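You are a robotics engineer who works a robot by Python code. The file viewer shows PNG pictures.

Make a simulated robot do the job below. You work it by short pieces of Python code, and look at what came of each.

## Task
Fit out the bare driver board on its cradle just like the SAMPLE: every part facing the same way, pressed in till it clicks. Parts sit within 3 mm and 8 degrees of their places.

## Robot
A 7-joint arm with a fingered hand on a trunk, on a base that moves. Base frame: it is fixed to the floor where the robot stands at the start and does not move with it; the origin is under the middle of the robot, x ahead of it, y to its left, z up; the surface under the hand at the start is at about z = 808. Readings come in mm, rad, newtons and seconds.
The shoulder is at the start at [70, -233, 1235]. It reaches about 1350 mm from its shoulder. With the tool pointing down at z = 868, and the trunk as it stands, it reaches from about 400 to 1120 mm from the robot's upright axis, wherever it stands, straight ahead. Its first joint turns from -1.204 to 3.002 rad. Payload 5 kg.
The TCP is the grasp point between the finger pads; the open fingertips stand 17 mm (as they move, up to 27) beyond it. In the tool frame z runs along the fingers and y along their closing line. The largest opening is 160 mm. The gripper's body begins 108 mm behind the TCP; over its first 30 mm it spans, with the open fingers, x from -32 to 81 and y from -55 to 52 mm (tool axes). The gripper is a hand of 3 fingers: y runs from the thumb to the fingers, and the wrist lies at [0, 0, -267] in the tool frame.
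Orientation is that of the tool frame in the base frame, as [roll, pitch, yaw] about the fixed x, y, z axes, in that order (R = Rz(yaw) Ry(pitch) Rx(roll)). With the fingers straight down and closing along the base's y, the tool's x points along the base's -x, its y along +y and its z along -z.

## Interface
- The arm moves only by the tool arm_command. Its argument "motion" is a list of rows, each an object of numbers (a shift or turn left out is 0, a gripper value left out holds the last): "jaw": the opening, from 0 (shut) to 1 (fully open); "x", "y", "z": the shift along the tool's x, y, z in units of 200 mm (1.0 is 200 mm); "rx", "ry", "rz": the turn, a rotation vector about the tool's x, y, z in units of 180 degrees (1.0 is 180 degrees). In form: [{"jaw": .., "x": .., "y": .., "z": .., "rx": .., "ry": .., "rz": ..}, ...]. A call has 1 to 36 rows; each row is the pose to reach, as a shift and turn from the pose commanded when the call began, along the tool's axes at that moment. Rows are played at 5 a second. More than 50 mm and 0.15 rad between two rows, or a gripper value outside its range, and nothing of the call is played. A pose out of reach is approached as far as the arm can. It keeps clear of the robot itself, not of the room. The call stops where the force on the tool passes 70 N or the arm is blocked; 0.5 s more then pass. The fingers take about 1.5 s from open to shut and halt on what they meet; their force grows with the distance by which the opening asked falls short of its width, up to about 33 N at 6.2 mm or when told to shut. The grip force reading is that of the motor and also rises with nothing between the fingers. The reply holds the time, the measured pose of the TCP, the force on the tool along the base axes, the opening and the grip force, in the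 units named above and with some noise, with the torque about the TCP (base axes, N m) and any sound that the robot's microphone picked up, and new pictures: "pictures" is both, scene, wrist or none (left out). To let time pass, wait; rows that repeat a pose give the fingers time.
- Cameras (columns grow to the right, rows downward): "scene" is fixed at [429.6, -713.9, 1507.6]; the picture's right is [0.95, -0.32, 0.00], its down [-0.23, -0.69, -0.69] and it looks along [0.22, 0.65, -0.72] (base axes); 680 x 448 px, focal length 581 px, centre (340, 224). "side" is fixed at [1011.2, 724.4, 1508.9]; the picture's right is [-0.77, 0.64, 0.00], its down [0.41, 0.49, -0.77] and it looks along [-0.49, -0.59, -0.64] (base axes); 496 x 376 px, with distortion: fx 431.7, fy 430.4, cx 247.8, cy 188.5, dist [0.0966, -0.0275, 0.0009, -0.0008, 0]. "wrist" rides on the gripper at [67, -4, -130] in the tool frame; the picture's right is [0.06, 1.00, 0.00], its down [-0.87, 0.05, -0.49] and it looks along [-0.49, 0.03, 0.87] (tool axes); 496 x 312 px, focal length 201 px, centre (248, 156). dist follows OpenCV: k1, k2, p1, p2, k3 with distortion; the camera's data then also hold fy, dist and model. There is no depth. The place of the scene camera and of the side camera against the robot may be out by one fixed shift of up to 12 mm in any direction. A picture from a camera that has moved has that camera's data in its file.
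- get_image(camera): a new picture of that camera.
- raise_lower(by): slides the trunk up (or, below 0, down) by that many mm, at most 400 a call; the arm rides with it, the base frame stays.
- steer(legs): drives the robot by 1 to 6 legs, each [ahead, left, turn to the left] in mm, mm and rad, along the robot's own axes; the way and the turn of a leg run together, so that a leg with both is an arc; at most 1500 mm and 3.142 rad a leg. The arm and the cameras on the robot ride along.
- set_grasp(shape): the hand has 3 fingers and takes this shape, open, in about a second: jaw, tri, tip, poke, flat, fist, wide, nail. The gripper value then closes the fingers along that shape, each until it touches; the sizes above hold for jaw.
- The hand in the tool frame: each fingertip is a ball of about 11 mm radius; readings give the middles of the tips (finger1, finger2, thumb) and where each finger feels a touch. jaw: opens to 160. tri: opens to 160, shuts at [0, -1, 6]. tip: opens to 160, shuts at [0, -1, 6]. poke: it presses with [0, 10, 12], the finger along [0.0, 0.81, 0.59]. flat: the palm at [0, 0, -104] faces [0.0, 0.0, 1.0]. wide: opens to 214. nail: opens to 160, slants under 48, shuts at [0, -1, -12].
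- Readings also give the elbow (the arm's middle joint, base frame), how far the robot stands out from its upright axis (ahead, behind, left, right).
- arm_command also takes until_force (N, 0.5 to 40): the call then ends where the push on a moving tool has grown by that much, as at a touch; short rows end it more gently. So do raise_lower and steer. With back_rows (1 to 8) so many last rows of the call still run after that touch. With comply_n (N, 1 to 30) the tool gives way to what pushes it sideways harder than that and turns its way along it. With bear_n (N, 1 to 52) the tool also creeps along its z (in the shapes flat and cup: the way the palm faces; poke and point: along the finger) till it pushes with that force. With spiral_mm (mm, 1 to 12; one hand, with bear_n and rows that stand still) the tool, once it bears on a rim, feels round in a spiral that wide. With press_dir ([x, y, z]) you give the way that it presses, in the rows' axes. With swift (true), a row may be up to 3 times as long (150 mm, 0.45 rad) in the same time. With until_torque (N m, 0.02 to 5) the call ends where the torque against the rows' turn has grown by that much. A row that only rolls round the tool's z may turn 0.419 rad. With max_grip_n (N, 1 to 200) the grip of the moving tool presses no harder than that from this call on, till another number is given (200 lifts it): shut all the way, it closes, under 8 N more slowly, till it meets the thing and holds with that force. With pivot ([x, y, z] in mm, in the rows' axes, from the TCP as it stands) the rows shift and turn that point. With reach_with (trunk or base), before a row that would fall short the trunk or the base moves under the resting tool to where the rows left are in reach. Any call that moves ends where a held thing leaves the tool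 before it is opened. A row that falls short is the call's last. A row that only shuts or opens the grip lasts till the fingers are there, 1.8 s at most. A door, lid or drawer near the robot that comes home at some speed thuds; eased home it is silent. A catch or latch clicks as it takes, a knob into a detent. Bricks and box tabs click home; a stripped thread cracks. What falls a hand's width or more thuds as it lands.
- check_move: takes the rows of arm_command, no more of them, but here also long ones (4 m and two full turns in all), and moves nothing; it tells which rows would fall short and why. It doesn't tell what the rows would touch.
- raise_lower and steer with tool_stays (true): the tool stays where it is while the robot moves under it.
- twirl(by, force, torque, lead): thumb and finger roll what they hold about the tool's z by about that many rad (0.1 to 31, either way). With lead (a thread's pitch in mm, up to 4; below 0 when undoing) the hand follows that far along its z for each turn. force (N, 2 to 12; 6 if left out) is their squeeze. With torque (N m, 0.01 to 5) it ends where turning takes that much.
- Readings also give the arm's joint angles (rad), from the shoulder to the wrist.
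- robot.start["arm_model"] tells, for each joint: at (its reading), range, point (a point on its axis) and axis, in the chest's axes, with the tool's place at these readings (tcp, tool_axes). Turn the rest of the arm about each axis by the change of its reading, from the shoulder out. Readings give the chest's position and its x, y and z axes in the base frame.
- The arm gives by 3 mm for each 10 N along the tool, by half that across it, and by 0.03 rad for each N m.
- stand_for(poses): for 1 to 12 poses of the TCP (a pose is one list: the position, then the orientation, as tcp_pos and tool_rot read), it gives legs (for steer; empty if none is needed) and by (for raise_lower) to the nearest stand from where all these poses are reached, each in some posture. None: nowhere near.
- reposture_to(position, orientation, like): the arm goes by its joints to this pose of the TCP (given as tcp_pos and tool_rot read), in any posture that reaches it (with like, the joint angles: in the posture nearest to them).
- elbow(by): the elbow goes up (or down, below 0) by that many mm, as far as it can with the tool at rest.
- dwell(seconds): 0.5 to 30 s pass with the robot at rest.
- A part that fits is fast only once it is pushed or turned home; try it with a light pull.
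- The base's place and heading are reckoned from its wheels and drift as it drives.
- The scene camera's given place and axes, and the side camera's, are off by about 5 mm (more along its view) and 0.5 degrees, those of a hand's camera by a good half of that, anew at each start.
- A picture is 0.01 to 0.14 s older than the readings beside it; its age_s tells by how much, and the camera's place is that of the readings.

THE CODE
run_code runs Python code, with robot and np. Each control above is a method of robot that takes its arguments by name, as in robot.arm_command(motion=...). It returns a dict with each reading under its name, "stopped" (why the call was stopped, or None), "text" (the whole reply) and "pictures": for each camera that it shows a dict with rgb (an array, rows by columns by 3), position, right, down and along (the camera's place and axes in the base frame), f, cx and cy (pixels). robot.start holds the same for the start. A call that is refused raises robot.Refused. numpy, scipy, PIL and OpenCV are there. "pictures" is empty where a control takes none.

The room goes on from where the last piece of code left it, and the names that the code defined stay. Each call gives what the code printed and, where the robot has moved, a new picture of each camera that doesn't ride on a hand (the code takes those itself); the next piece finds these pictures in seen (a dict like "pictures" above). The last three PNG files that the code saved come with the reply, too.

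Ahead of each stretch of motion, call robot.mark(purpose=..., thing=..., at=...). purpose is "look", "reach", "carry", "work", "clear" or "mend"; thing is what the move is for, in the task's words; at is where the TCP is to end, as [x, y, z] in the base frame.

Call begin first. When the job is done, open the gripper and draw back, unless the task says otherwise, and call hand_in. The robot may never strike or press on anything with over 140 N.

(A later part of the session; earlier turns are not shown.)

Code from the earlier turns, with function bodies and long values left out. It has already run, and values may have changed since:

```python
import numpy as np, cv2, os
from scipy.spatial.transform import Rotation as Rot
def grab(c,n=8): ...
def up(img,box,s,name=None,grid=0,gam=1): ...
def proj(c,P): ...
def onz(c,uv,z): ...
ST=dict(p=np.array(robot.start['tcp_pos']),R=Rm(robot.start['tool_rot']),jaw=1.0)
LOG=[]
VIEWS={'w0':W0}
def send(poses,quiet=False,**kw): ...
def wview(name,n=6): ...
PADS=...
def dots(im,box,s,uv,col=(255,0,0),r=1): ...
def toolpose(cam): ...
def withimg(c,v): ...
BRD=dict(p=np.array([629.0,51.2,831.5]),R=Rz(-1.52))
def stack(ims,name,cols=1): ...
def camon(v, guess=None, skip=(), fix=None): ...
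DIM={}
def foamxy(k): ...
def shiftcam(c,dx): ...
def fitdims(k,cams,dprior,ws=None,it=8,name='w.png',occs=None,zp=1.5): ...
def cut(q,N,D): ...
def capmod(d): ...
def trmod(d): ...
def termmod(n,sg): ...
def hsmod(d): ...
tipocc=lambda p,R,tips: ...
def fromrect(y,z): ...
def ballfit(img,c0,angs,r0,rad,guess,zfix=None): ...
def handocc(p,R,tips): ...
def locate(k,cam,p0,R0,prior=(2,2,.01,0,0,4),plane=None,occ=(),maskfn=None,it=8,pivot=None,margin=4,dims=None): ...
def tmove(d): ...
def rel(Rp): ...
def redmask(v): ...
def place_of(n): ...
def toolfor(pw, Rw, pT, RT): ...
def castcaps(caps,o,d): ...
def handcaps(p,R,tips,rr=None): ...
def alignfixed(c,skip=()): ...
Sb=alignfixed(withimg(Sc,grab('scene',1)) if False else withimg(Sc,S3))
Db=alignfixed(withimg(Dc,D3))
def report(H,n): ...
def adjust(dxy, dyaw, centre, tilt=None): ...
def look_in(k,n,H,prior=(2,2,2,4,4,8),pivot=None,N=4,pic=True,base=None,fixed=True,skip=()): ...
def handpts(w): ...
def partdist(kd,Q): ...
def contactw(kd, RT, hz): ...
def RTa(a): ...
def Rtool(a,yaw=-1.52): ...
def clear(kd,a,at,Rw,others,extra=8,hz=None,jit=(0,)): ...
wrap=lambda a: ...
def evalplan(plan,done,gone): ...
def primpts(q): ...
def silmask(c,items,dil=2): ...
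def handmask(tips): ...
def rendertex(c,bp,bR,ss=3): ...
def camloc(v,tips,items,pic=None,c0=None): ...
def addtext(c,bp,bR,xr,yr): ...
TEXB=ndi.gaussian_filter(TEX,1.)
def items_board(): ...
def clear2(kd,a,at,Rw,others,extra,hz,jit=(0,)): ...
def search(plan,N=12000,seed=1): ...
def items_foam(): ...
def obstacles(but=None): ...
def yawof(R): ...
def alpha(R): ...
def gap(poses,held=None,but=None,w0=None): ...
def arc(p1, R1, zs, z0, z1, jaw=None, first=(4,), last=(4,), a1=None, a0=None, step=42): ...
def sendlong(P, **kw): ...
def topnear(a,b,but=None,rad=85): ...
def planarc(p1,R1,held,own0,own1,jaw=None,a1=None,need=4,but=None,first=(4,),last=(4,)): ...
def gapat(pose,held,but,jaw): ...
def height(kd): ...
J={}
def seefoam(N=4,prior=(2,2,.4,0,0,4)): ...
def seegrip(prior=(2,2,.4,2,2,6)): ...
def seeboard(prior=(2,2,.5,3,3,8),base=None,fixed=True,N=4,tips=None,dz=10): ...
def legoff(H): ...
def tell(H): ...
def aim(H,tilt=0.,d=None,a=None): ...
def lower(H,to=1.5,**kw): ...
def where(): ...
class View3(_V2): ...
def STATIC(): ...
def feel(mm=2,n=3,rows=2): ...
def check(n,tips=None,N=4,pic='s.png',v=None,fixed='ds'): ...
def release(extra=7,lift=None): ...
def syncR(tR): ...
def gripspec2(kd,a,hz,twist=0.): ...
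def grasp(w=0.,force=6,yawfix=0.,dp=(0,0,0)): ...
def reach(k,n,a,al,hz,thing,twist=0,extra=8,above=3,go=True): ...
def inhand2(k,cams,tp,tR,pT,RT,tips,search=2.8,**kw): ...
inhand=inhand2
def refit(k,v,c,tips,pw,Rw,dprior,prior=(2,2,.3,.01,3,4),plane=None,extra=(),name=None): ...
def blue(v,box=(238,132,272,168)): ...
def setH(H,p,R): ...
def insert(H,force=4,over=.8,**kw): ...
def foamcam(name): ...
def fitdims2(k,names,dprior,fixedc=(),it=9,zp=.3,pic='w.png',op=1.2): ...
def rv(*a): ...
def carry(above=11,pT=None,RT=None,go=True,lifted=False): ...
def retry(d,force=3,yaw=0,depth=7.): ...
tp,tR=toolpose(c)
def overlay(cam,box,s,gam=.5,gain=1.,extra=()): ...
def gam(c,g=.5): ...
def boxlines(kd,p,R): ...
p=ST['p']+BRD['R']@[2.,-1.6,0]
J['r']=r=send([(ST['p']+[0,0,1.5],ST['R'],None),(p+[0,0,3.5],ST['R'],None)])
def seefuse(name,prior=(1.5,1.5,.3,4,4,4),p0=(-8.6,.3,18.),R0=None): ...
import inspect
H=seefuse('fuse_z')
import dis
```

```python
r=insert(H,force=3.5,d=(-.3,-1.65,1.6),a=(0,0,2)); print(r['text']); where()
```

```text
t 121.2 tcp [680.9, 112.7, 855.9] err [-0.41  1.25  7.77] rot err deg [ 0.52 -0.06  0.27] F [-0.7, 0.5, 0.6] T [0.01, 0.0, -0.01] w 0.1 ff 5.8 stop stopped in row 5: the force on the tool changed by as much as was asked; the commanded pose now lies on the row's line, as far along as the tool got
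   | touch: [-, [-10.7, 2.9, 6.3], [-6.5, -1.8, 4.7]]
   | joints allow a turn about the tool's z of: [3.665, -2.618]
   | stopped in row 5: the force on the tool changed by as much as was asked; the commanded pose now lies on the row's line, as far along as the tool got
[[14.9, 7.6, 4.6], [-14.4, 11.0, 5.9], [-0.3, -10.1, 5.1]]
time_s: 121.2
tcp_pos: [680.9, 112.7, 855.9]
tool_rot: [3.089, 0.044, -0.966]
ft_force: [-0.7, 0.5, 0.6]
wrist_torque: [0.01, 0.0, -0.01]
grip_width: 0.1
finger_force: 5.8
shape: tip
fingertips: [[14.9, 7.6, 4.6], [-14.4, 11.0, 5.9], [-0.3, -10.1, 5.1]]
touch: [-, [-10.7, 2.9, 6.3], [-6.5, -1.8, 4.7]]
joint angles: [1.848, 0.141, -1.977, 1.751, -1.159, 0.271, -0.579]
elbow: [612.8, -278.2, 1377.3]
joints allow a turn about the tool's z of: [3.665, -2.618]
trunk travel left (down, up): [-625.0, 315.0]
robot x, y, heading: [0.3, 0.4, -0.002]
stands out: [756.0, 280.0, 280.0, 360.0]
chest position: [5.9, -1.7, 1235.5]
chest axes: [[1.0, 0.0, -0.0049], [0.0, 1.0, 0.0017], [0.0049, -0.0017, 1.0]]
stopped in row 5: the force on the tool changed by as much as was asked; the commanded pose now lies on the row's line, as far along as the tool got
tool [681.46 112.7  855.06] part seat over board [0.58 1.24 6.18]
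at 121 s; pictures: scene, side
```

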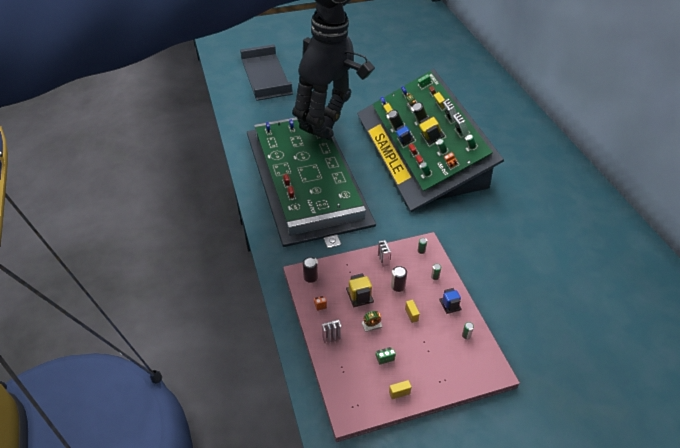

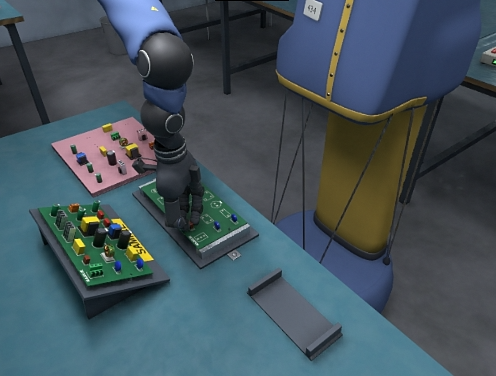

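```python
H=seefuse('fuse_z2')
for s,kw,r in LOG[-26:]:
    print(r['time_s'],'cmd',np.round(s['p'],2),'tcp',r['tcp_pos'],'err',np.round(np.array(r['tcp_pos'])-s['p'],2),'q',r['joint angles'] if 'joint angles' in r else r.get('joint_angles'),kw,(r['stopped'] or '')[:18], r.get('chest position',r.get('chest_position')))
```

```text
[681.46 112.7  855.06] [0. 0. 0.]
top [-9.66  1.32  5.  ] [ 14.72   7.46   4.6  -15.42  10.28   5.9   -0.32 -11.14   5.1 ]
part in tool [-9.7   1.27 17.9 ] [ 0.26 -0.1  -0.86] sd [0.16 0.14 0.21 1.32 1.88 1.3 ] e 3.2 
  LEGS off [-1.63  1.88 -0.28] turn [0.48 3.95 3.32]
top [-8.58  0.83  4.86] [ 14.75   7.46   4.6  -15.26  10.34   5.9   -0.26 -10.86   5.1 ]
part in tool [-8.07  0.46 17.74] [-0.87 -2.68 -6.97] sd [0.15 0.12 0.17 1.12 1.3  1.44] e 3.5 
  LEGS off [ 0.28  0.91 -0.26] turn [-0.78  1.34 -2.75]
48.6 cmd [585.38 -22.44 862.4 ] tcp [586.1, -20.4, 864.2] err [0.72 2.04 1.8 ] q [1.918, 0.374, -2.014, 2.157, -1.143, 0.101, -0.093] {}  [4.3, -2.8, 1233.0]
49.5 cmd [586.29 -22.67 858.91] tcp [587.9, -22.0, 860.4] err [1.61 0.67 1.49] q [1.916, 0.374, -2.021, 2.152, -1.136, 0.099, -0.222] {}  [4.3, -2.7, 1232.9]
51.3 cmd [586.88 -22.56 849.89] tcp [586.4, -20.9, 857.5] err [-0.48  1.66  7.61] q [1.911, 0.375, -2.021, 2.152, -1.136, 0.096, -0.232] {'until_force': 5} stopped in row 7:  [4.3, -2.7, 1232.9]
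55.5 cmd [586.52 -22.78 856.74] tcp [587.2, -22.9, 849.0] err [ 0.68 -0.12 -7.74] q [1.899, 0.374, -2.026, 2.149, -1.138, 0.089, -0.255] {} stopped in row 2:  [4.4, -2.8, 1232.9]
57.5 cmd [585.91 -23.58 869.08] tcp [585.5, -22.1, 870.0] err [-0.41  1.48  0.92] q [1.925, 0.379, -2.005, 2.157, -1.152, 0.119, -0.246] {}  [4.0, -2.7, 1233.0]
60.5 cmd [ 567.45 -352.86  835.8 ] tcp [568.3, -352.4, 833.9] err [ 0.85  0.46 -1.9 ] q [2.019, 1.014, -2.248, 2.253, -1.201, -0.009, -0.983] {}  [4.7, -6.4, 1234.1]
61.8 cmd [ 567.45 -354.38  832.47] tcp [568.1, -353.0, 832.3] err [ 0.65  1.38 -0.17] q [2.016, 1.016, -2.248, 2.255, -1.201, -0.012, -0.983] {'max_grip_n': 6}  [4.7, -6.5, 1234.1]
66.6 cmd [637.06 149.42 861.  ] tcp [638.3, 150.9, 862.0] err [1.24 1.48 1.  ] q [1.88, 0.08, -1.963, 1.843, -1.14, 0.197, -0.426] {}  [6.8, -2.5, 1234.2]
67.3 cmd [636.84 149.43 857.69] tcp [637.5, 150.1, 859.0] err [0.66 0.67 1.31] q [1.878, 0.077, -1.969, 1.847, -1.134, 0.192, -0.468] {}  [6.8, -2.3, 1234.2]
69.7 cmd [636.43 149.68 848.76] tcp [636.6, 150.6, 850.5] err [0.17 0.92 1.74] q [1.869, 0.077, -1.977, 1.845, -1.126, 0.182, -0.494] {'until_force': 4} stopped in row 8:  [6.8, -2.4, 1234.2]
71.9 cmd [636.61 149.48 873.96] tcp [637.7, 152.1, 875.1] err [1.09 2.62 1.14] q [1.894, 0.084, -1.953, 1.85, -1.145, 0.211, -0.492] {}  [6.9, -2.4, 1234.2]
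76.4 cmd [ 675.51 -408.78  835.8 ] tcp [673.0, -409.6, 835.4] err [-2.51 -0.82 -0.4 ] q [1.929, 1.009, -2.145, 1.97, -1.253, 0.068, 0.333] {}  [5.2, -7.0, 1235.1]
77.8 cmd [ 674.89 -407.5   832.35] tcp [673.4, -407.8, 833.8] err [-1.49 -0.3   1.45] q [1.925, 1.007, -2.145, 1.969, -1.25, 0.066, 0.333] {'max_grip_n': 6}  [5.4, -7.0, 1235.1]
82.6 cmd [592.98 154.6  859.9 ] tcp [593.4, 153.5, 861.0] err [ 0.42 -1.1   1.1 ] q [1.881, 0.072, -1.944, 1.934, -1.138, 0.164, -0.377] {}  [6.5, -1.6, 1233.7]
84.8 cmd [592.33 153.95 849.13] tcp [593.5, 155.0, 850.2] err [1.17 1.05 1.07] q [1.869, 0.07, -1.953, 1.93, -1.129, 0.15, -0.41] {'until_force': 4}  [6.4, -1.3, 1233.8]
87.0 cmd [592.42 153.69 874.08] tcp [593.0, 154.4, 876.1] err [0.58 0.71 2.02] q [1.895, 0.077, -1.929, 1.939, -1.147, 0.18, -0.407] {}  [6.6, -1.3, 1233.7]
91.3 cmd [ 555.33 -404.19  835.5 ] tcp [553.9, -401.5, 834.5] err [-1.43  2.69 -1.  ] q [1.97, 1.152, -2.161, 2.243, -1.299, -0.014, 0.508] {}  [4.4, -6.1, 1233.4]
92.8 cmd [ 556.54 -402.69  831.24] tcp [553.8, -405.1, 833.4] err [-2.74 -2.41  2.16] q [1.969, 1.159, -2.161, 2.243, -1.299, -0.017, 0.501] {'until_force': 2} stopped in row 4:  [4.2, -6.1, 1233.4]
94.1 cmd [ 555.36 -404.62  832.12] tcp [553.7, -405.0, 833.1] err [-1.66 -0.38  0.98] q [1.967, 1.159, -2.161, 2.243, -1.297, -0.017, 0.501] {'max_grip_n': 6}  [4.3, -6.1, 1233.4]
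95.2 cmd [ 555.36 -404.62  846.12] tcp [553.7, -406.0, 846.4] err [-1.66 -1.38  0.28] q [1.986, 1.164, -2.147, 2.251, -1.319, 0.003, 0.508] {}  [4.1, -6.2, 1233.4]
99.3 cmd [680.28 111.88 859.07] tcp [677.2, 110.3, 863.2] err [-3.08 -1.58  4.13] q [1.871, 0.141, -1.991, 1.765, -1.145, 0.286, -0.607] {}  [5.9, -2.0, 1235.6]
101.0 cmd [679.24 110.88 848.61] tcp [679.8, 113.2, 856.8] err [0.56 2.32 8.19] q [1.862, 0.134, -1.993, 1.761, -1.143, 0.271, -0.597] {'until_force': 3.5} stopped in row 6:  [5.9, -1.6, 1235.5]
102.6 cmd [679.08 110.69 848.02] tcp [679.9, 111.4, 855.6] err [0.82 0.71 7.58] q [1.862, 0.138, -1.993, 1.763, -1.143, 0.269, -0.597] {'until_force': 3} stopped in row 5:  [5.8, -1.6, 1235.5]
118.9 cmd [679.21 111.21 854.46] tcp [680.1, 113.4, 855.8] err [0.89 2.19 1.34] q [1.855, 0.138, -1.983, 1.759, -1.155, 0.265, -0.6] {}  [5.8, -1.6, 1235.5]
119.6 cmd [681.22 110.69 858.45] tcp [681.4, 110.9, 858.1] err [ 0.18  0.21 -0.35] q [1.857, 0.141, -1.983, 1.759, -1.157, 0.269, -0.604] {}  [6.0, -1.7, 1235.5]
121.2 cmd [681.31 111.45 848.13] tcp [680.9, 112.7, 855.9] err [-0.41  1.25  7.77] q [1.848, 0.141, -1.977, 1.751, -1.159, 0.271, -0.579] {'until_force': 3.5} stopped in row 5:  [5.9, -1.7, 1235.5]
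at 121 s; pictures: s.png
```

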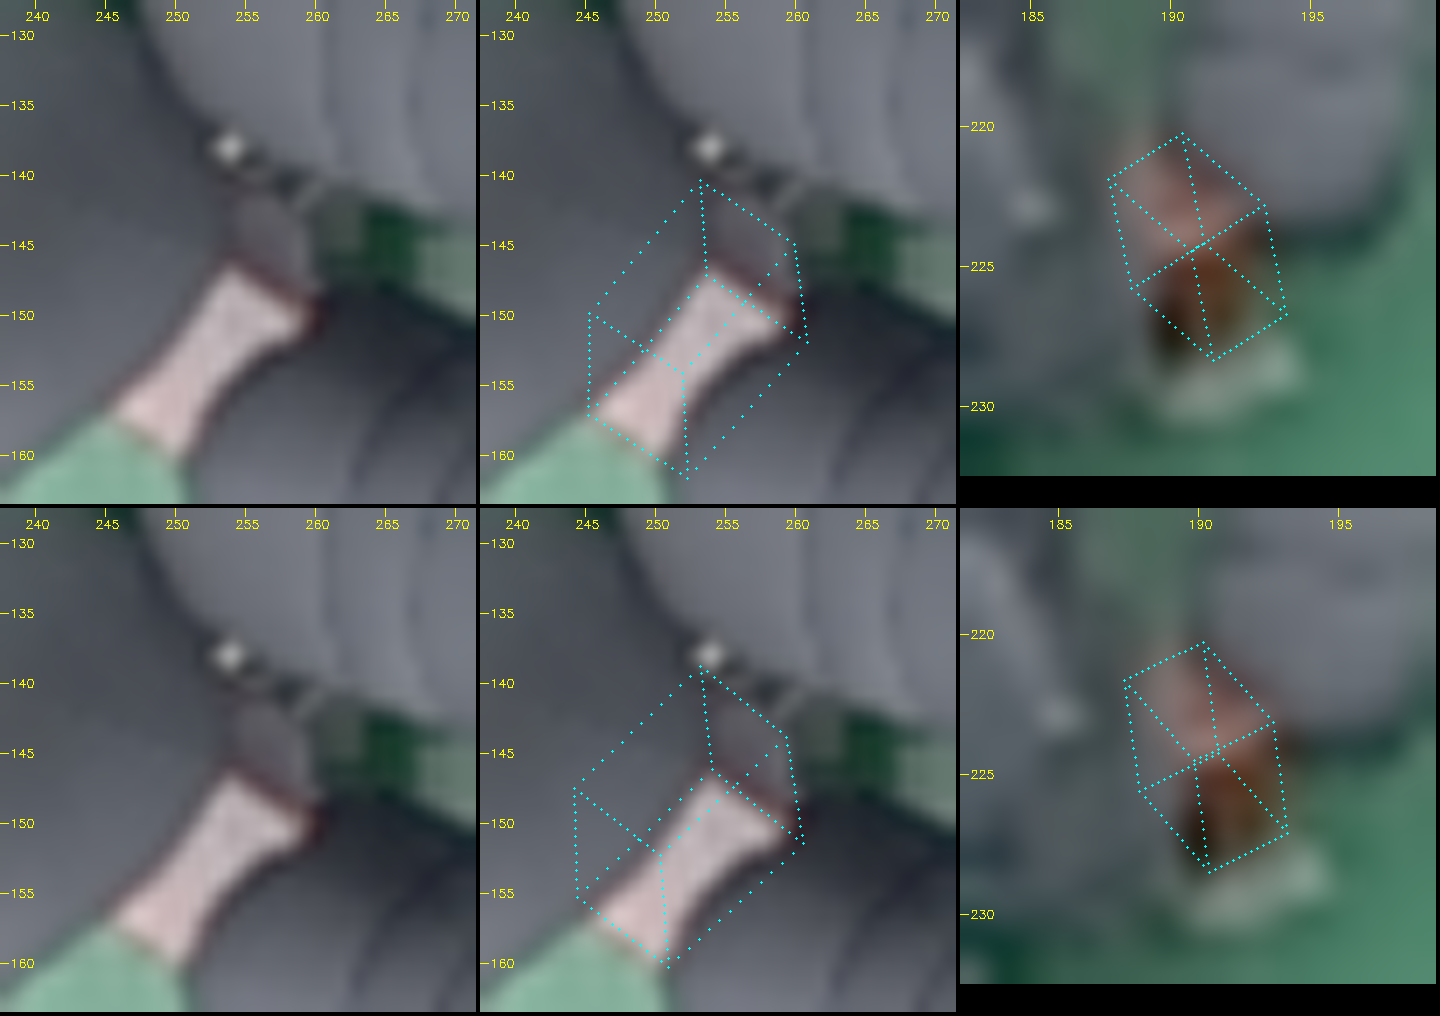

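```python
robot.mark(purpose='mend',thing=J['thing'],at=[681.1,111.6,855.1])
p=ST['p']+[-.35,-1.1,0.05]
J['r']=send([(ST['p']+[-.17,-.55,.05],ST['R'],None),(p,ST['R'],None)]);print(J['r']['fingertips']);where()
```

```text
t 122.1 tcp [682.6, 111.6, 855.7] err [ 1.49 -0.    0.59] rot err deg [ 0.52 -0.06  0.27] F [-0.6, 0.1, 0.8] T [0.0, 0.0, 0.01] w 0.1 ff 5.8 stop None
   | touch: [-, [-11.0, 4.7, 6.9], [-6.1, -2.2, 5.1]]
   | joints allow a turn about the tool's z of: [3.665, -2.618]
[[14.9, 7.6, 4.6], [-14.4, 11.0, 5.9], [-0.3, -10.1, 5.1]]
tool [681.43 111.73 855.2 ] part seat over board [0.43 0.02 6.38]
at 122 s; pictures: scene, side
```

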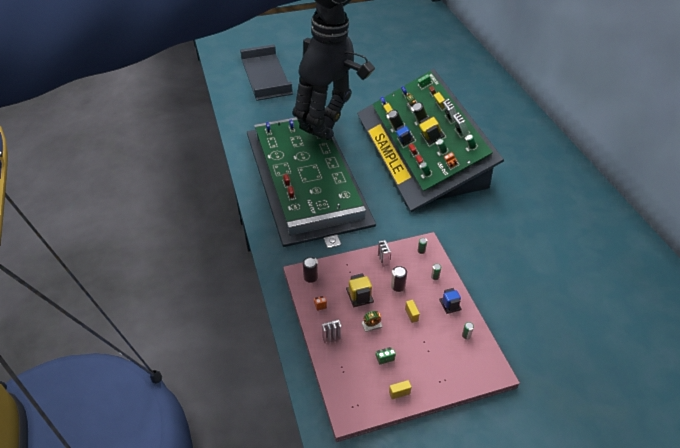

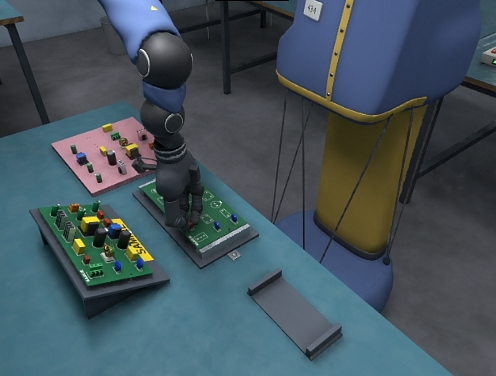

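```python
p=ST['p']+[-.2,-.15,0]
robot.mark(purpose='work',thing=J['thing'],at=[float(x) for x in p-[0,0,6.5]])
J['r']=send([(p-[0,0,z],ST['R'],None) for z in np.linspace(.7,7.2,7)],until_force=3.5);print(J['r']['fingertips']);where()
```

```text
t 123.4 tcp [682.8, 111.4, 855.3] err [ 1.57 -0.18  7.3 ] rot err deg [ 0.52 -0.06  0.27] F [-0.2, -0.8, 2.5] T [0.01, 0.04, 0.02] w 0.1 ff 6.2 stop stopped in row 4: the force on the tool changed by as much as was asked; the commanded pose now lies on the row's line, as far along as the tool got
   | touch: [-, [-10.6, 4.3, 6.0], [-5.5, -1.5, 4.8]]
   | joints allow a turn about the tool's z of: [3.665, -2.618]
   | stopped in row 4: the force on the tool changed by as much as was asked; the commanded pose now lies on the row's line, as far along as the tool got
[[14.9, 7.6, 4.6], [-14.4, 11.0, 5.9], [-0.3, -10.1, 5.1]]
tool [681.57 111.59 854.73] part seat over board [ 0.56 -0.11  5.91]
at 123 s; pictures: scene, side
```

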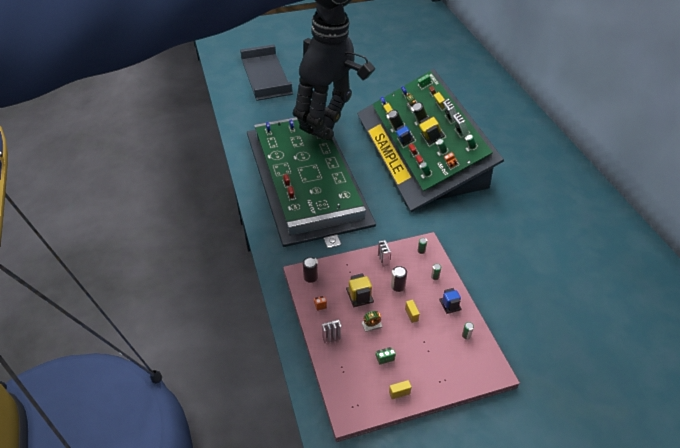

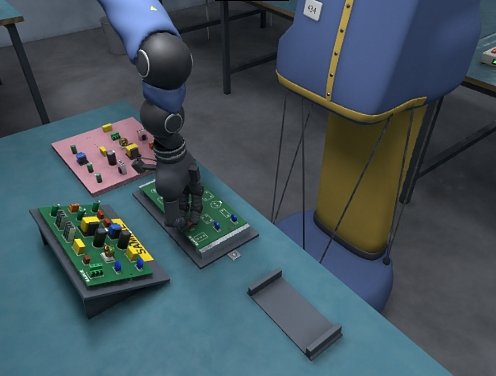

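```python
vv=wview('fuse_z3',16);tips_=J['r']['fingertips'];cc_,msg=camloc(vv,tips_,items_board()+[('fuse',place_of('fuse')+[0,0,9],BRD['R'])]);tp_,tR_=toolpose(cc_);print(tp_,msg)
Dv=withimg(Db,grab('side',24));Sv=withimg(Sb,grab('scene',24))
pads=np.array([place_of('fuse')+BRD['R']@[x,y,0] for x,y in PADS['fuse']])
ims=[]
box=(232,122,276,166);im=up(cc_['rgbf']*1.8,box,16,None,5,.55);im2=im.copy();dots(im2,box,16,proj(cc_,pads),(0,255,255),4);ims+=[im,im2]
for c in (Dv,Sv):
    u=proj(c,place_of('fuse')+[0,0,8])[0].astype(int);box=(u[0]-11,u[1]-11,u[0]+11,u[1]+11);i3=up(c['rgbf']*1.4,box,32,None,5,.6);dots(i3,box,32,proj(c,pads),(0,255,255),3);ims+=[i3]
stack(ims,'s.png',2)
print(proj(cc_,pads), cc_['position'])
```

```text
[681.57 111.59 854.73] shift [0.11 1.31 0.22] turn [-0.12  0.17  0.28] sd [0.03 0.02 0.07] n 12378 ncc 0.92
[[254.36 139.75]
 [249.05 145.4 ]] [735.17  61.06 982.56]
at 123 s; pictures: s.png
```

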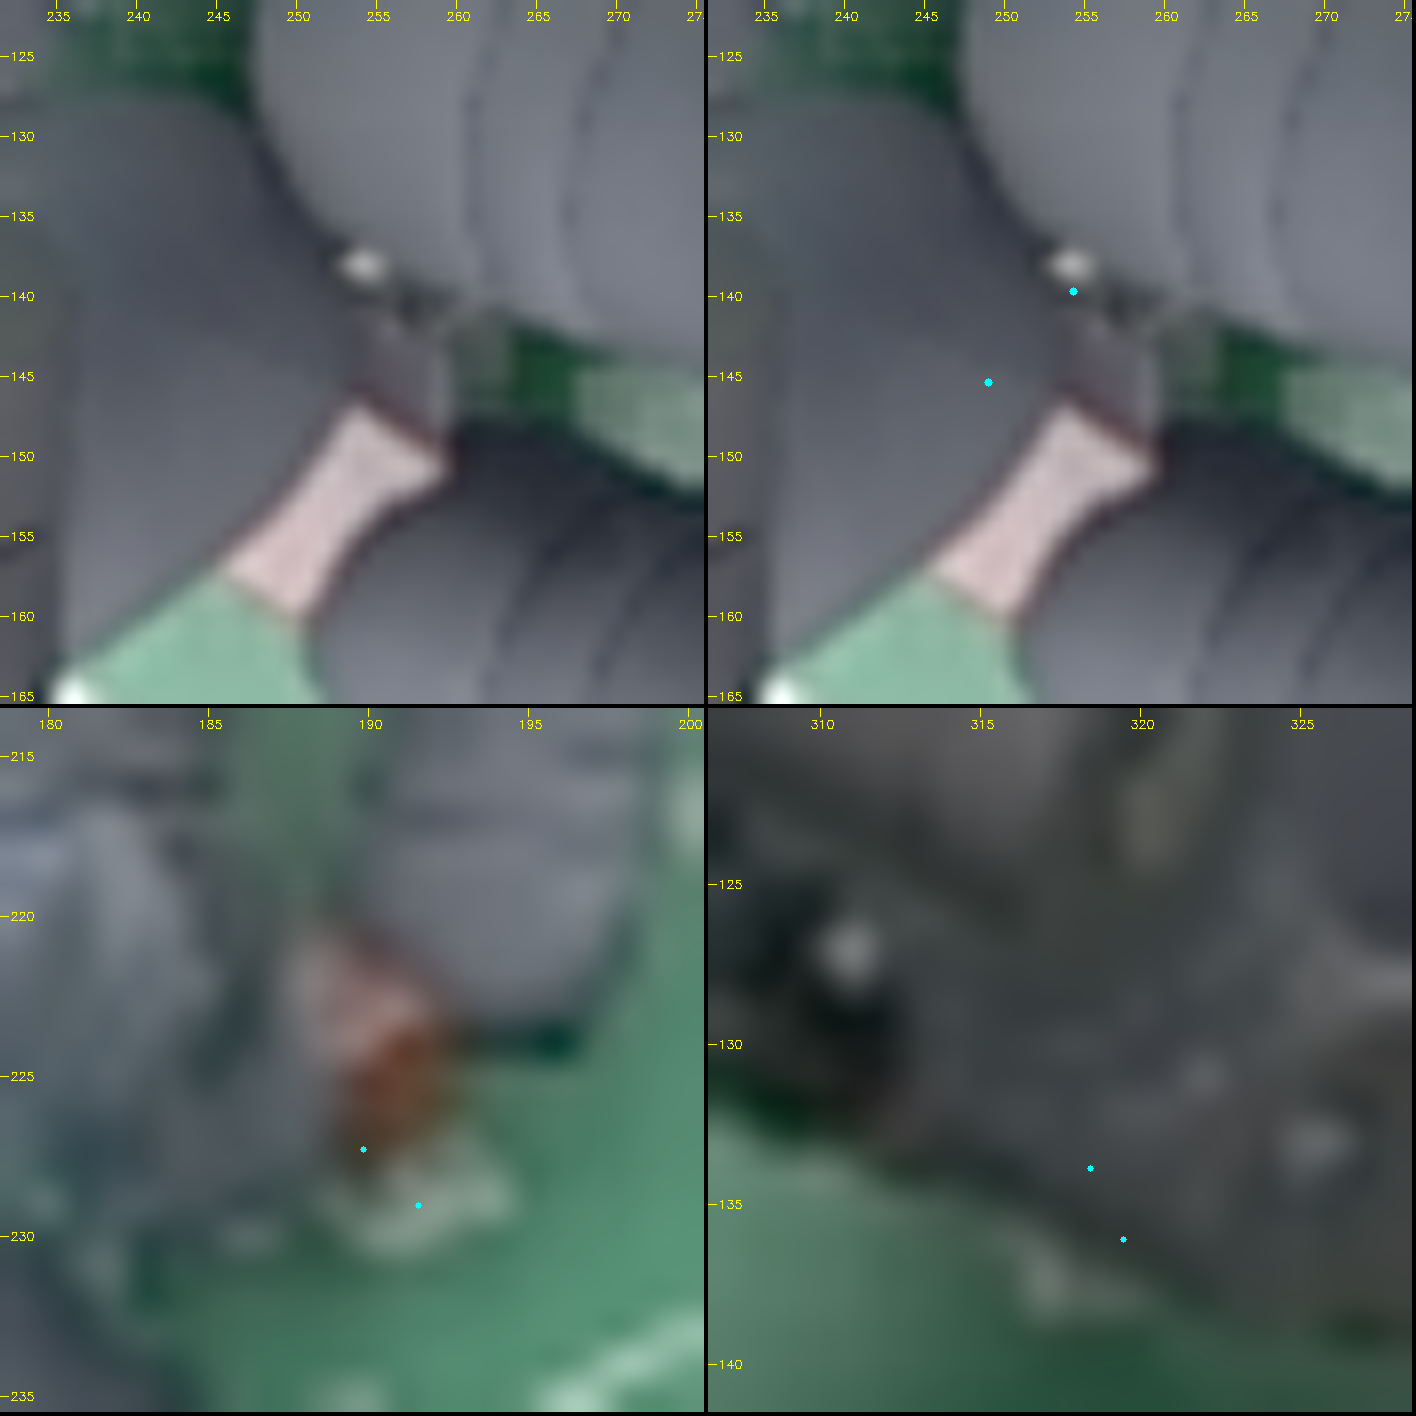

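```python
print([k for k in VIEWS if 'fuse' in k])
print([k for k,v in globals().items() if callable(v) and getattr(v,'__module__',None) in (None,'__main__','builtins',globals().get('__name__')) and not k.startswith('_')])
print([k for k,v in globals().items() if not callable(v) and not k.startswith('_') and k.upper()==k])
```

```text
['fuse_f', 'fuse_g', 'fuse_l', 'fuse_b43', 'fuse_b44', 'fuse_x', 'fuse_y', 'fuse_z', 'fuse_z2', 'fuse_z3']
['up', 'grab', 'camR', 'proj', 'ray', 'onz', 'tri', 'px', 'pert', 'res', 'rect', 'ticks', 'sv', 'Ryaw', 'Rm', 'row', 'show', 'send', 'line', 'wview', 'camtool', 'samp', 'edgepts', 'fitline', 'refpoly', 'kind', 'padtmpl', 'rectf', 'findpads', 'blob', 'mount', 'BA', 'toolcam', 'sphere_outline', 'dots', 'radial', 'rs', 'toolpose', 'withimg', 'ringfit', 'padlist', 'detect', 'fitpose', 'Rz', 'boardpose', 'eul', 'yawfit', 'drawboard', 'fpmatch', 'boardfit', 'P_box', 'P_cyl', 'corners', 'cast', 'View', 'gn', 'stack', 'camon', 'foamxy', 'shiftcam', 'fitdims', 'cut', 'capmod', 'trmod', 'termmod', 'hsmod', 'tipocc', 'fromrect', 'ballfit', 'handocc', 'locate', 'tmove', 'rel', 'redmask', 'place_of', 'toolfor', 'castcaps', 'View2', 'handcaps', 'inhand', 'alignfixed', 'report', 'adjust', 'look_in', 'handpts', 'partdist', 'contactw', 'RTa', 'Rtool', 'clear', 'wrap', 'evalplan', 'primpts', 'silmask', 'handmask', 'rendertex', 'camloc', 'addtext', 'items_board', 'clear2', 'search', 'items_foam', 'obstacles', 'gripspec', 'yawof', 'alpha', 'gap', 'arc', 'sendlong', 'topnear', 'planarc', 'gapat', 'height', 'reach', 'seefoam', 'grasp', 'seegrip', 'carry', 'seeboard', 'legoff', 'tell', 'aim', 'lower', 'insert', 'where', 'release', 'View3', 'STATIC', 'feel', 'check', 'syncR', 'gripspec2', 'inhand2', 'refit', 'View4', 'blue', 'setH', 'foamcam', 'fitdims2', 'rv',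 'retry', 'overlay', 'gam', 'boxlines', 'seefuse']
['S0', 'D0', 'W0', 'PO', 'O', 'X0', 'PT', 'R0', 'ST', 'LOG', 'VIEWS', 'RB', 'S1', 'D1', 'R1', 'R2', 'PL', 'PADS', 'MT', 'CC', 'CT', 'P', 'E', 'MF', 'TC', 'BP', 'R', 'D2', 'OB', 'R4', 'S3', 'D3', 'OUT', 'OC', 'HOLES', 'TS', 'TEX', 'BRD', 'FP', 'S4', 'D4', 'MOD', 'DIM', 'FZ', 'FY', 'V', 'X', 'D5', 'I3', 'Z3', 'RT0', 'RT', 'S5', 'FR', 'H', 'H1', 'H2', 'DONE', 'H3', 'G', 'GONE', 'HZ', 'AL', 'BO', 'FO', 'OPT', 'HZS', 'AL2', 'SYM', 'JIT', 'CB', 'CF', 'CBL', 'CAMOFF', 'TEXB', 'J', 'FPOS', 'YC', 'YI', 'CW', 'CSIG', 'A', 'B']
at 123 s; pictures: none, as the robot has not moved
```

```python
from PIL import Image, ImageDraw
import cv2
ims=[];CC_={}
for nm in ['fuse_b44','fuse_y','fuse_z','fuse_z2','fuse_z3']:
    v=VIEWS[nm];c,msg=camloc(v,tips_,items_board()+[('fuse',place_of('fuse')+[0,0,9],BRD['R'])]);CC_[nm]=c;print(nm,toolpose(c)[0],proj(c,pads)[0])
    box=(247,132,267,154);a=np.clip((c['rgbf']-25)*3.2,0,255);im=up(a,box,24,None,5,.8);dots(im,box,24,proj(c,pads),(0,255,255),3)
    t=np.linspace(-1,1,30);ol=np.array([place_of('fuse')+BRD['R']@[x,y,0] for x,y in [(4.3*s,-6.25) for s in t]+[(-4.3,6.25*s) for s in t]]);dots(im,box,24,proj(c,ol),(255,255,0),1);ims.append(im)
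stack(ims,'s.png',3)
print(type(TEXB), getattr(TEXB,'shape',None) if not isinstance(TEXB,dict) else TEXB.keys())
```

```text
fuse_b44 [679.96 112.03 854.67] [253.13 138.67]
fuse_y [681.2  110.03 857.03] [252.49 139.87]
fuse_z [681.2  110.03 857.03] [252.49 139.87]
fuse_z2 [681.46 112.7  855.06] [255.08 138.58]
fuse_z3 [681.57 111.59 854.73] [254.36 139.75]
<class 'numpy.ndarray'> (1301, 2601)
at 123 s; pictures: s.png
```

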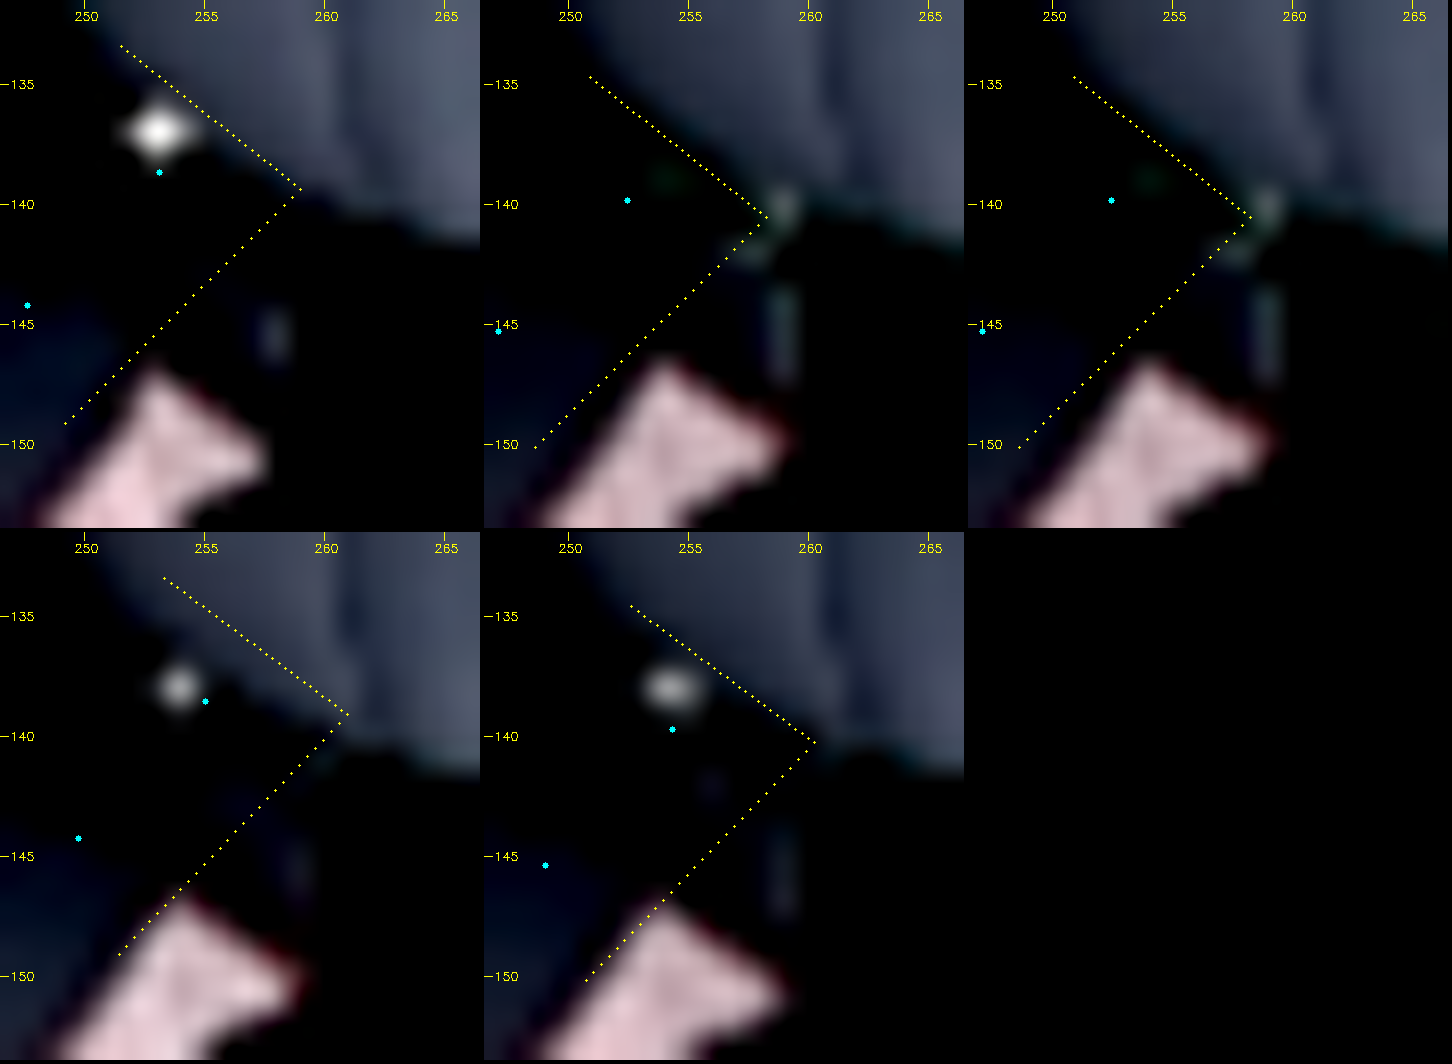

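```python
c=CC_['fuse_z3'];pf=place_of('fuse')
def onb(c,u,z):return BRD['R'].T@(onz(c,u,831.5+z)-pf)
for nm,u,z in [('C1',(259.8,150.6),19.2),('edge',(254,146.3),19.2),('far1',(245.2,157.4),19.2),('far2',(250,160.3),19.2),('B1',(259.5,143.7),6.3),('Bedge',(255,141),6.3)]:
    print(nm,np.round(onb(c,u,z),2))
ims=[]
for nm in ['fuse_z','fuse_z2','fuse_z3']:
    c=CC_[nm];box=(242,134,268,164);a=np.clip((c['rgbf']-5)*4.5,0,255);im=up(a,box,18,None,5,.9);ims.append(im)
for nm in ['fuse_z','fuse_z2','fuse_z3']:
    c=CC_[nm];a=c['rgbf'];ch=np.clip(128+(a[...,0]-a[...,1])/(a.sum(-1)/3+5)*500,0,255);im=up(np.dstack([ch]*3),box,18,None,5,1);ims.append(im)
stack(ims,'s.png',3)
np.set_printoptions(linewidth=200)
print(np.round(CC_['fuse_z3']['rgbf'][137:153,251:265].mean(-1)).astype(int))
```

```text
Traceback (most recent call last):
  File "code91", line 4, in <module>
    print(nm,np.round(onb(c,u,z),2))
                      ~~~^^^^^^^
  File "code91", line 2, in onb
    def onb(c,u,z):return BRD['R'].T@(onz(c,u,831.5+z)-pf)
                          ~~~~~~~~~~^^~~~~~~~~~~~~~~~~~~~~
ValueError: matmul: Input operand 1 has a mismatch in its core dimension 0, with gufunc signature (n?,k),(k,m?)->(n?,m?) (size 1 is different from 3)
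at 123 s; pictures: none, as the robot has not moved
```

```python
c=CC_['fuse_z3'];pf=place_of('fuse')
def onb(c,u,z):return BRD['R'].T@(np.ravel(onz(c,u,831.5+z))-pf)
for nm,u,z in [('C1',(259.8,150.6),19.2),('edge',(254,146.3),19.2),('far1',(245.2,157.4),19.2),('far2',(250,160.3),19.2),('B1',(259.5,143.7),6.3),('Bedge',(255,141),6.3)]:
    print(nm,np.round(onb(c,u,z),2))
ims=[]
for nm in ['fuse_z','fuse_z2','fuse_z3']:
    c=CC_[nm];box=(242,134,268,164);a=np.clip((c['rgbf']-5)*4.5,0,255);im=up(a,box,18,None,5,.9);ims.append(im)
for nm in ['fuse_z','fuse_z2','fuse_z3']:
    c=CC_[nm];a=c['rgbf'];ch=np.clip(128+(a[...,0]-a[...,1])/(a.sum(-1)/3+5)*500,0,255);im=up(np.dstack([ch]*3),box,18,None,5,1);ims.append(im)
stack(ims,'s.png',3)
np.set_printoptions(linewidth=200)
print(np.round(CC_['fuse_z3']['rgbf'][137:153,251:265].mean(-1)).astype(int))
```

```text
C1 [-1.59 -5.63 19.2 ]
edge [ 4.41 -5.72 19.2 ]
far1 [ 3.29  6.06 19.2 ]
far2 [-1.43  5.82 19.2 ]
B1 [-3.17 -5.54  6.3 ]
Bedge [ 1.41 -5.12  6.3 ]
[[12 10 13 33 33 30 33 34 36 39 38 34 36 40]
 [13 11 30 65 52 29 28 32 34 37 40 32 34 39]
 [14 13 16 31 33 21 19 24 29 32 36 31 33 38]
 [16 15 13 13 15 17 12 15 17 24 32 32 32 36]
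 [17 16 16 18 19 18 10 15 18 25 27 22 21 28]
 [18 17 17 17 21 27 17 18 24 20 20 19 16 12]
 [19 18 17 16 20 24 23 23 21 16 17 18 15  7]
 [20 19 17 17 19 21 23 24 26 17 15 16 15  8]
 [21 21 18 17 19 21 22 24 29 18 15 16 14  7]
 [24 23 19 16 16 20 22 25 30 18 12 12 10  7]
 [25 23 28 36 20 18 20 24 31 18 13 13 11  8]
 [24 26 51 70 49 28 19 21 25 11  6  7  7  8]
 [23 39 74 80 76 58 38 23 18  6  5  6  6  5]
 [32 60 79 76 77 78 69 49 26  8  6  7  7  7]
 [54 84 84 75 76 80 81 67 34  9  7  8  7  7]
 [77 86 84 80 76 64 56 34 15  8  8  9  8  8]]
at 123 s; pictures: s.png
```

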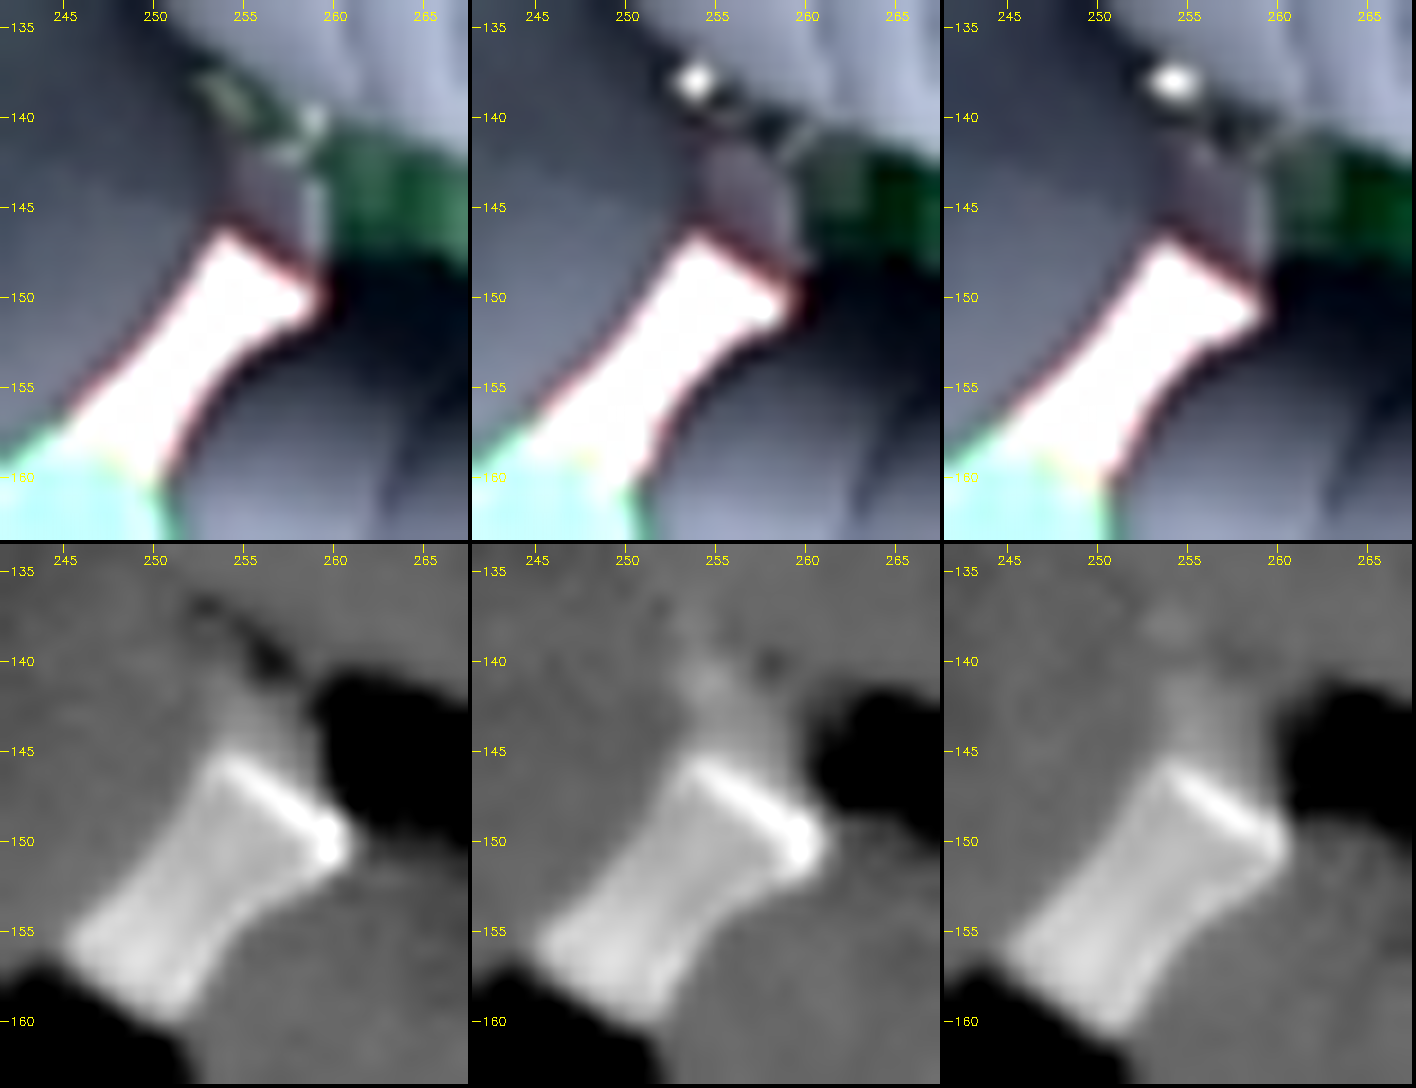

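```python
ST['p']=tp_.copy();leg=pf+BRD['R']@[0,.4,0]
p,R=adjust(np.array([0,-.4]),-1,leg-tp_,tilt=[0,-5.5]);print(p,R)
robot.mark(purpose='mend',thing=J['thing'],at=[float(x) for x in p+[0,0,1.5]])
Rh=Rot.from_rotvec(Rot.from_matrix(R@ST['R'].T).as_rotvec()/2).as_matrix()@ST['R']
J['r']=send([(ST['p']+[0,0,2.5],ST['R'],None),((ST['p']+p)/2+[0,0,4.5],Rh,None),(p+[0,0,4.5],R,None),(p+[0,0,2.2],R,None)])
def lookfuse(name):
    vv=wview(name,16);tips_=J['r']['fingertips'];c,msg=camloc(vv,tips_,items_board()+[('fuse',place_of('fuse')+[0,0,9],BRD['R'])]);tp,tR=toolpose(c);print(tp,tp-ST['p']);CC_[name]=c
    box=(242,132,268,164);im=up(np.clip((c['rgbf']-5)*4.5,0,255),box,22,None,5,.9);dots(im,box,22,proj(c,pads),(0,255,255),3);i2=up(c['rgbf']*1.8,box,22,None,5,.6)
    stack([im,i2],'t.png',2);print(np.round(c['rgbf'][137:153,251:265].mean(-1)).astype(int));return c,tp,tR
c,tp_,tR_=lookfuse('fuse_w');H=seefuse('fuse_w2')
```

```text
[679.18 111.15 855.29] [[ 0.55 -0.83  0.03]
 [-0.83 -0.55 -0.  ]
 [ 0.02 -0.02 -1.  ]]
t 124.5 tcp [679.1, 110.0, 858.5] err [-0.08 -1.15  1.01] rot err deg [ 0.31  0.01 -0.13] F [-1.0, 0.6, 0.6] T [0.02, 0.0, 0.0] w 0.1 ff 6.0 stop None
   | touch: [-, [-11.4, 3.9, 7.0], [-5.6, -2.6, 4.4]]
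   | joints allow a turn about the tool's z of: [3.491, -2.618]
[678.03 110.91 856.57] [-1.15 -0.24 -0.92]
[[18 16 21 34 34 36 39 41 44 47 45 42 46 49]
 [20 16 18 38 34 29 34 38 41 45 47 40 43 48]
 [22 19 17 27 34 21 23 29 37 39 42 38 41 47]
 [24 22 18 18 22 20 19 31 40 31 34 37 38 44]
 [26 23 20 18 18 17 31 48 30 21 25 27 29 36]
 [26 25 22 20 22 29 43 34 19 21 24 24 24 23]
 [27 26 22 20 22 25 29 22 18 20 23 23 21 15]
 [27 26 23 19 21 23 23 23 22 19 21 22 19 14]
 [28 27 23 19 20 22 23 26 33 22 20 21 19 14]
 [30 28 22 16 17 21 22 25 33 21 17 16 15 14]
 [30 29 37 37 23 18 20 24 31 20 16 14 14 14]
 [28 36 69 69 52 32 19 22 25 13  8  8  8 10]
 [27 41 73 73 72 59 42 29 23  9  6  7  8  7]
 [35 64 76 70 72 71 68 51 35 14  8  9  9  8]
 [53 77 77 70 72 70 70 56 26 10 10 10 10  9]
 [77 80 76 75 70 51 32 24 13 11 11 11 10 10]]
[678.03 110.91 856.57] [-1.15 -0.24 -0.92]
top [-9.56  1.17  4.92] [ 14.7    7.49   4.6  -15.41  10.18   5.9    0.13 -10.99   5.1 ]
part in tool [-9.74  1.03 17.82] [ 1.03 -0.12  0.66] sd [0.21 0.16 0.23 1.44 2.14 1.48] e 2.9 
  LEGS off [-2.37  0.32  0.59] turn [ 0.9  -1.51  3.56]
top [-8.43  0.61  4.73] [ 14.78   7.54   4.6  -15.18  10.26   5.9    0.16 -10.78   5.1 ]
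part in tool [-7.87  0.21 17.61] [-1.07 -2.85 -3.75] sd [0.2  0.13 0.19 1.14 1.6  1.57] e 3.2 
  LEGS off [-0.32 -0.98  0.86] turn [-1.08 -4.3  -0.87]
at 125 s; pictures: scene, side, t.png, s.png
```

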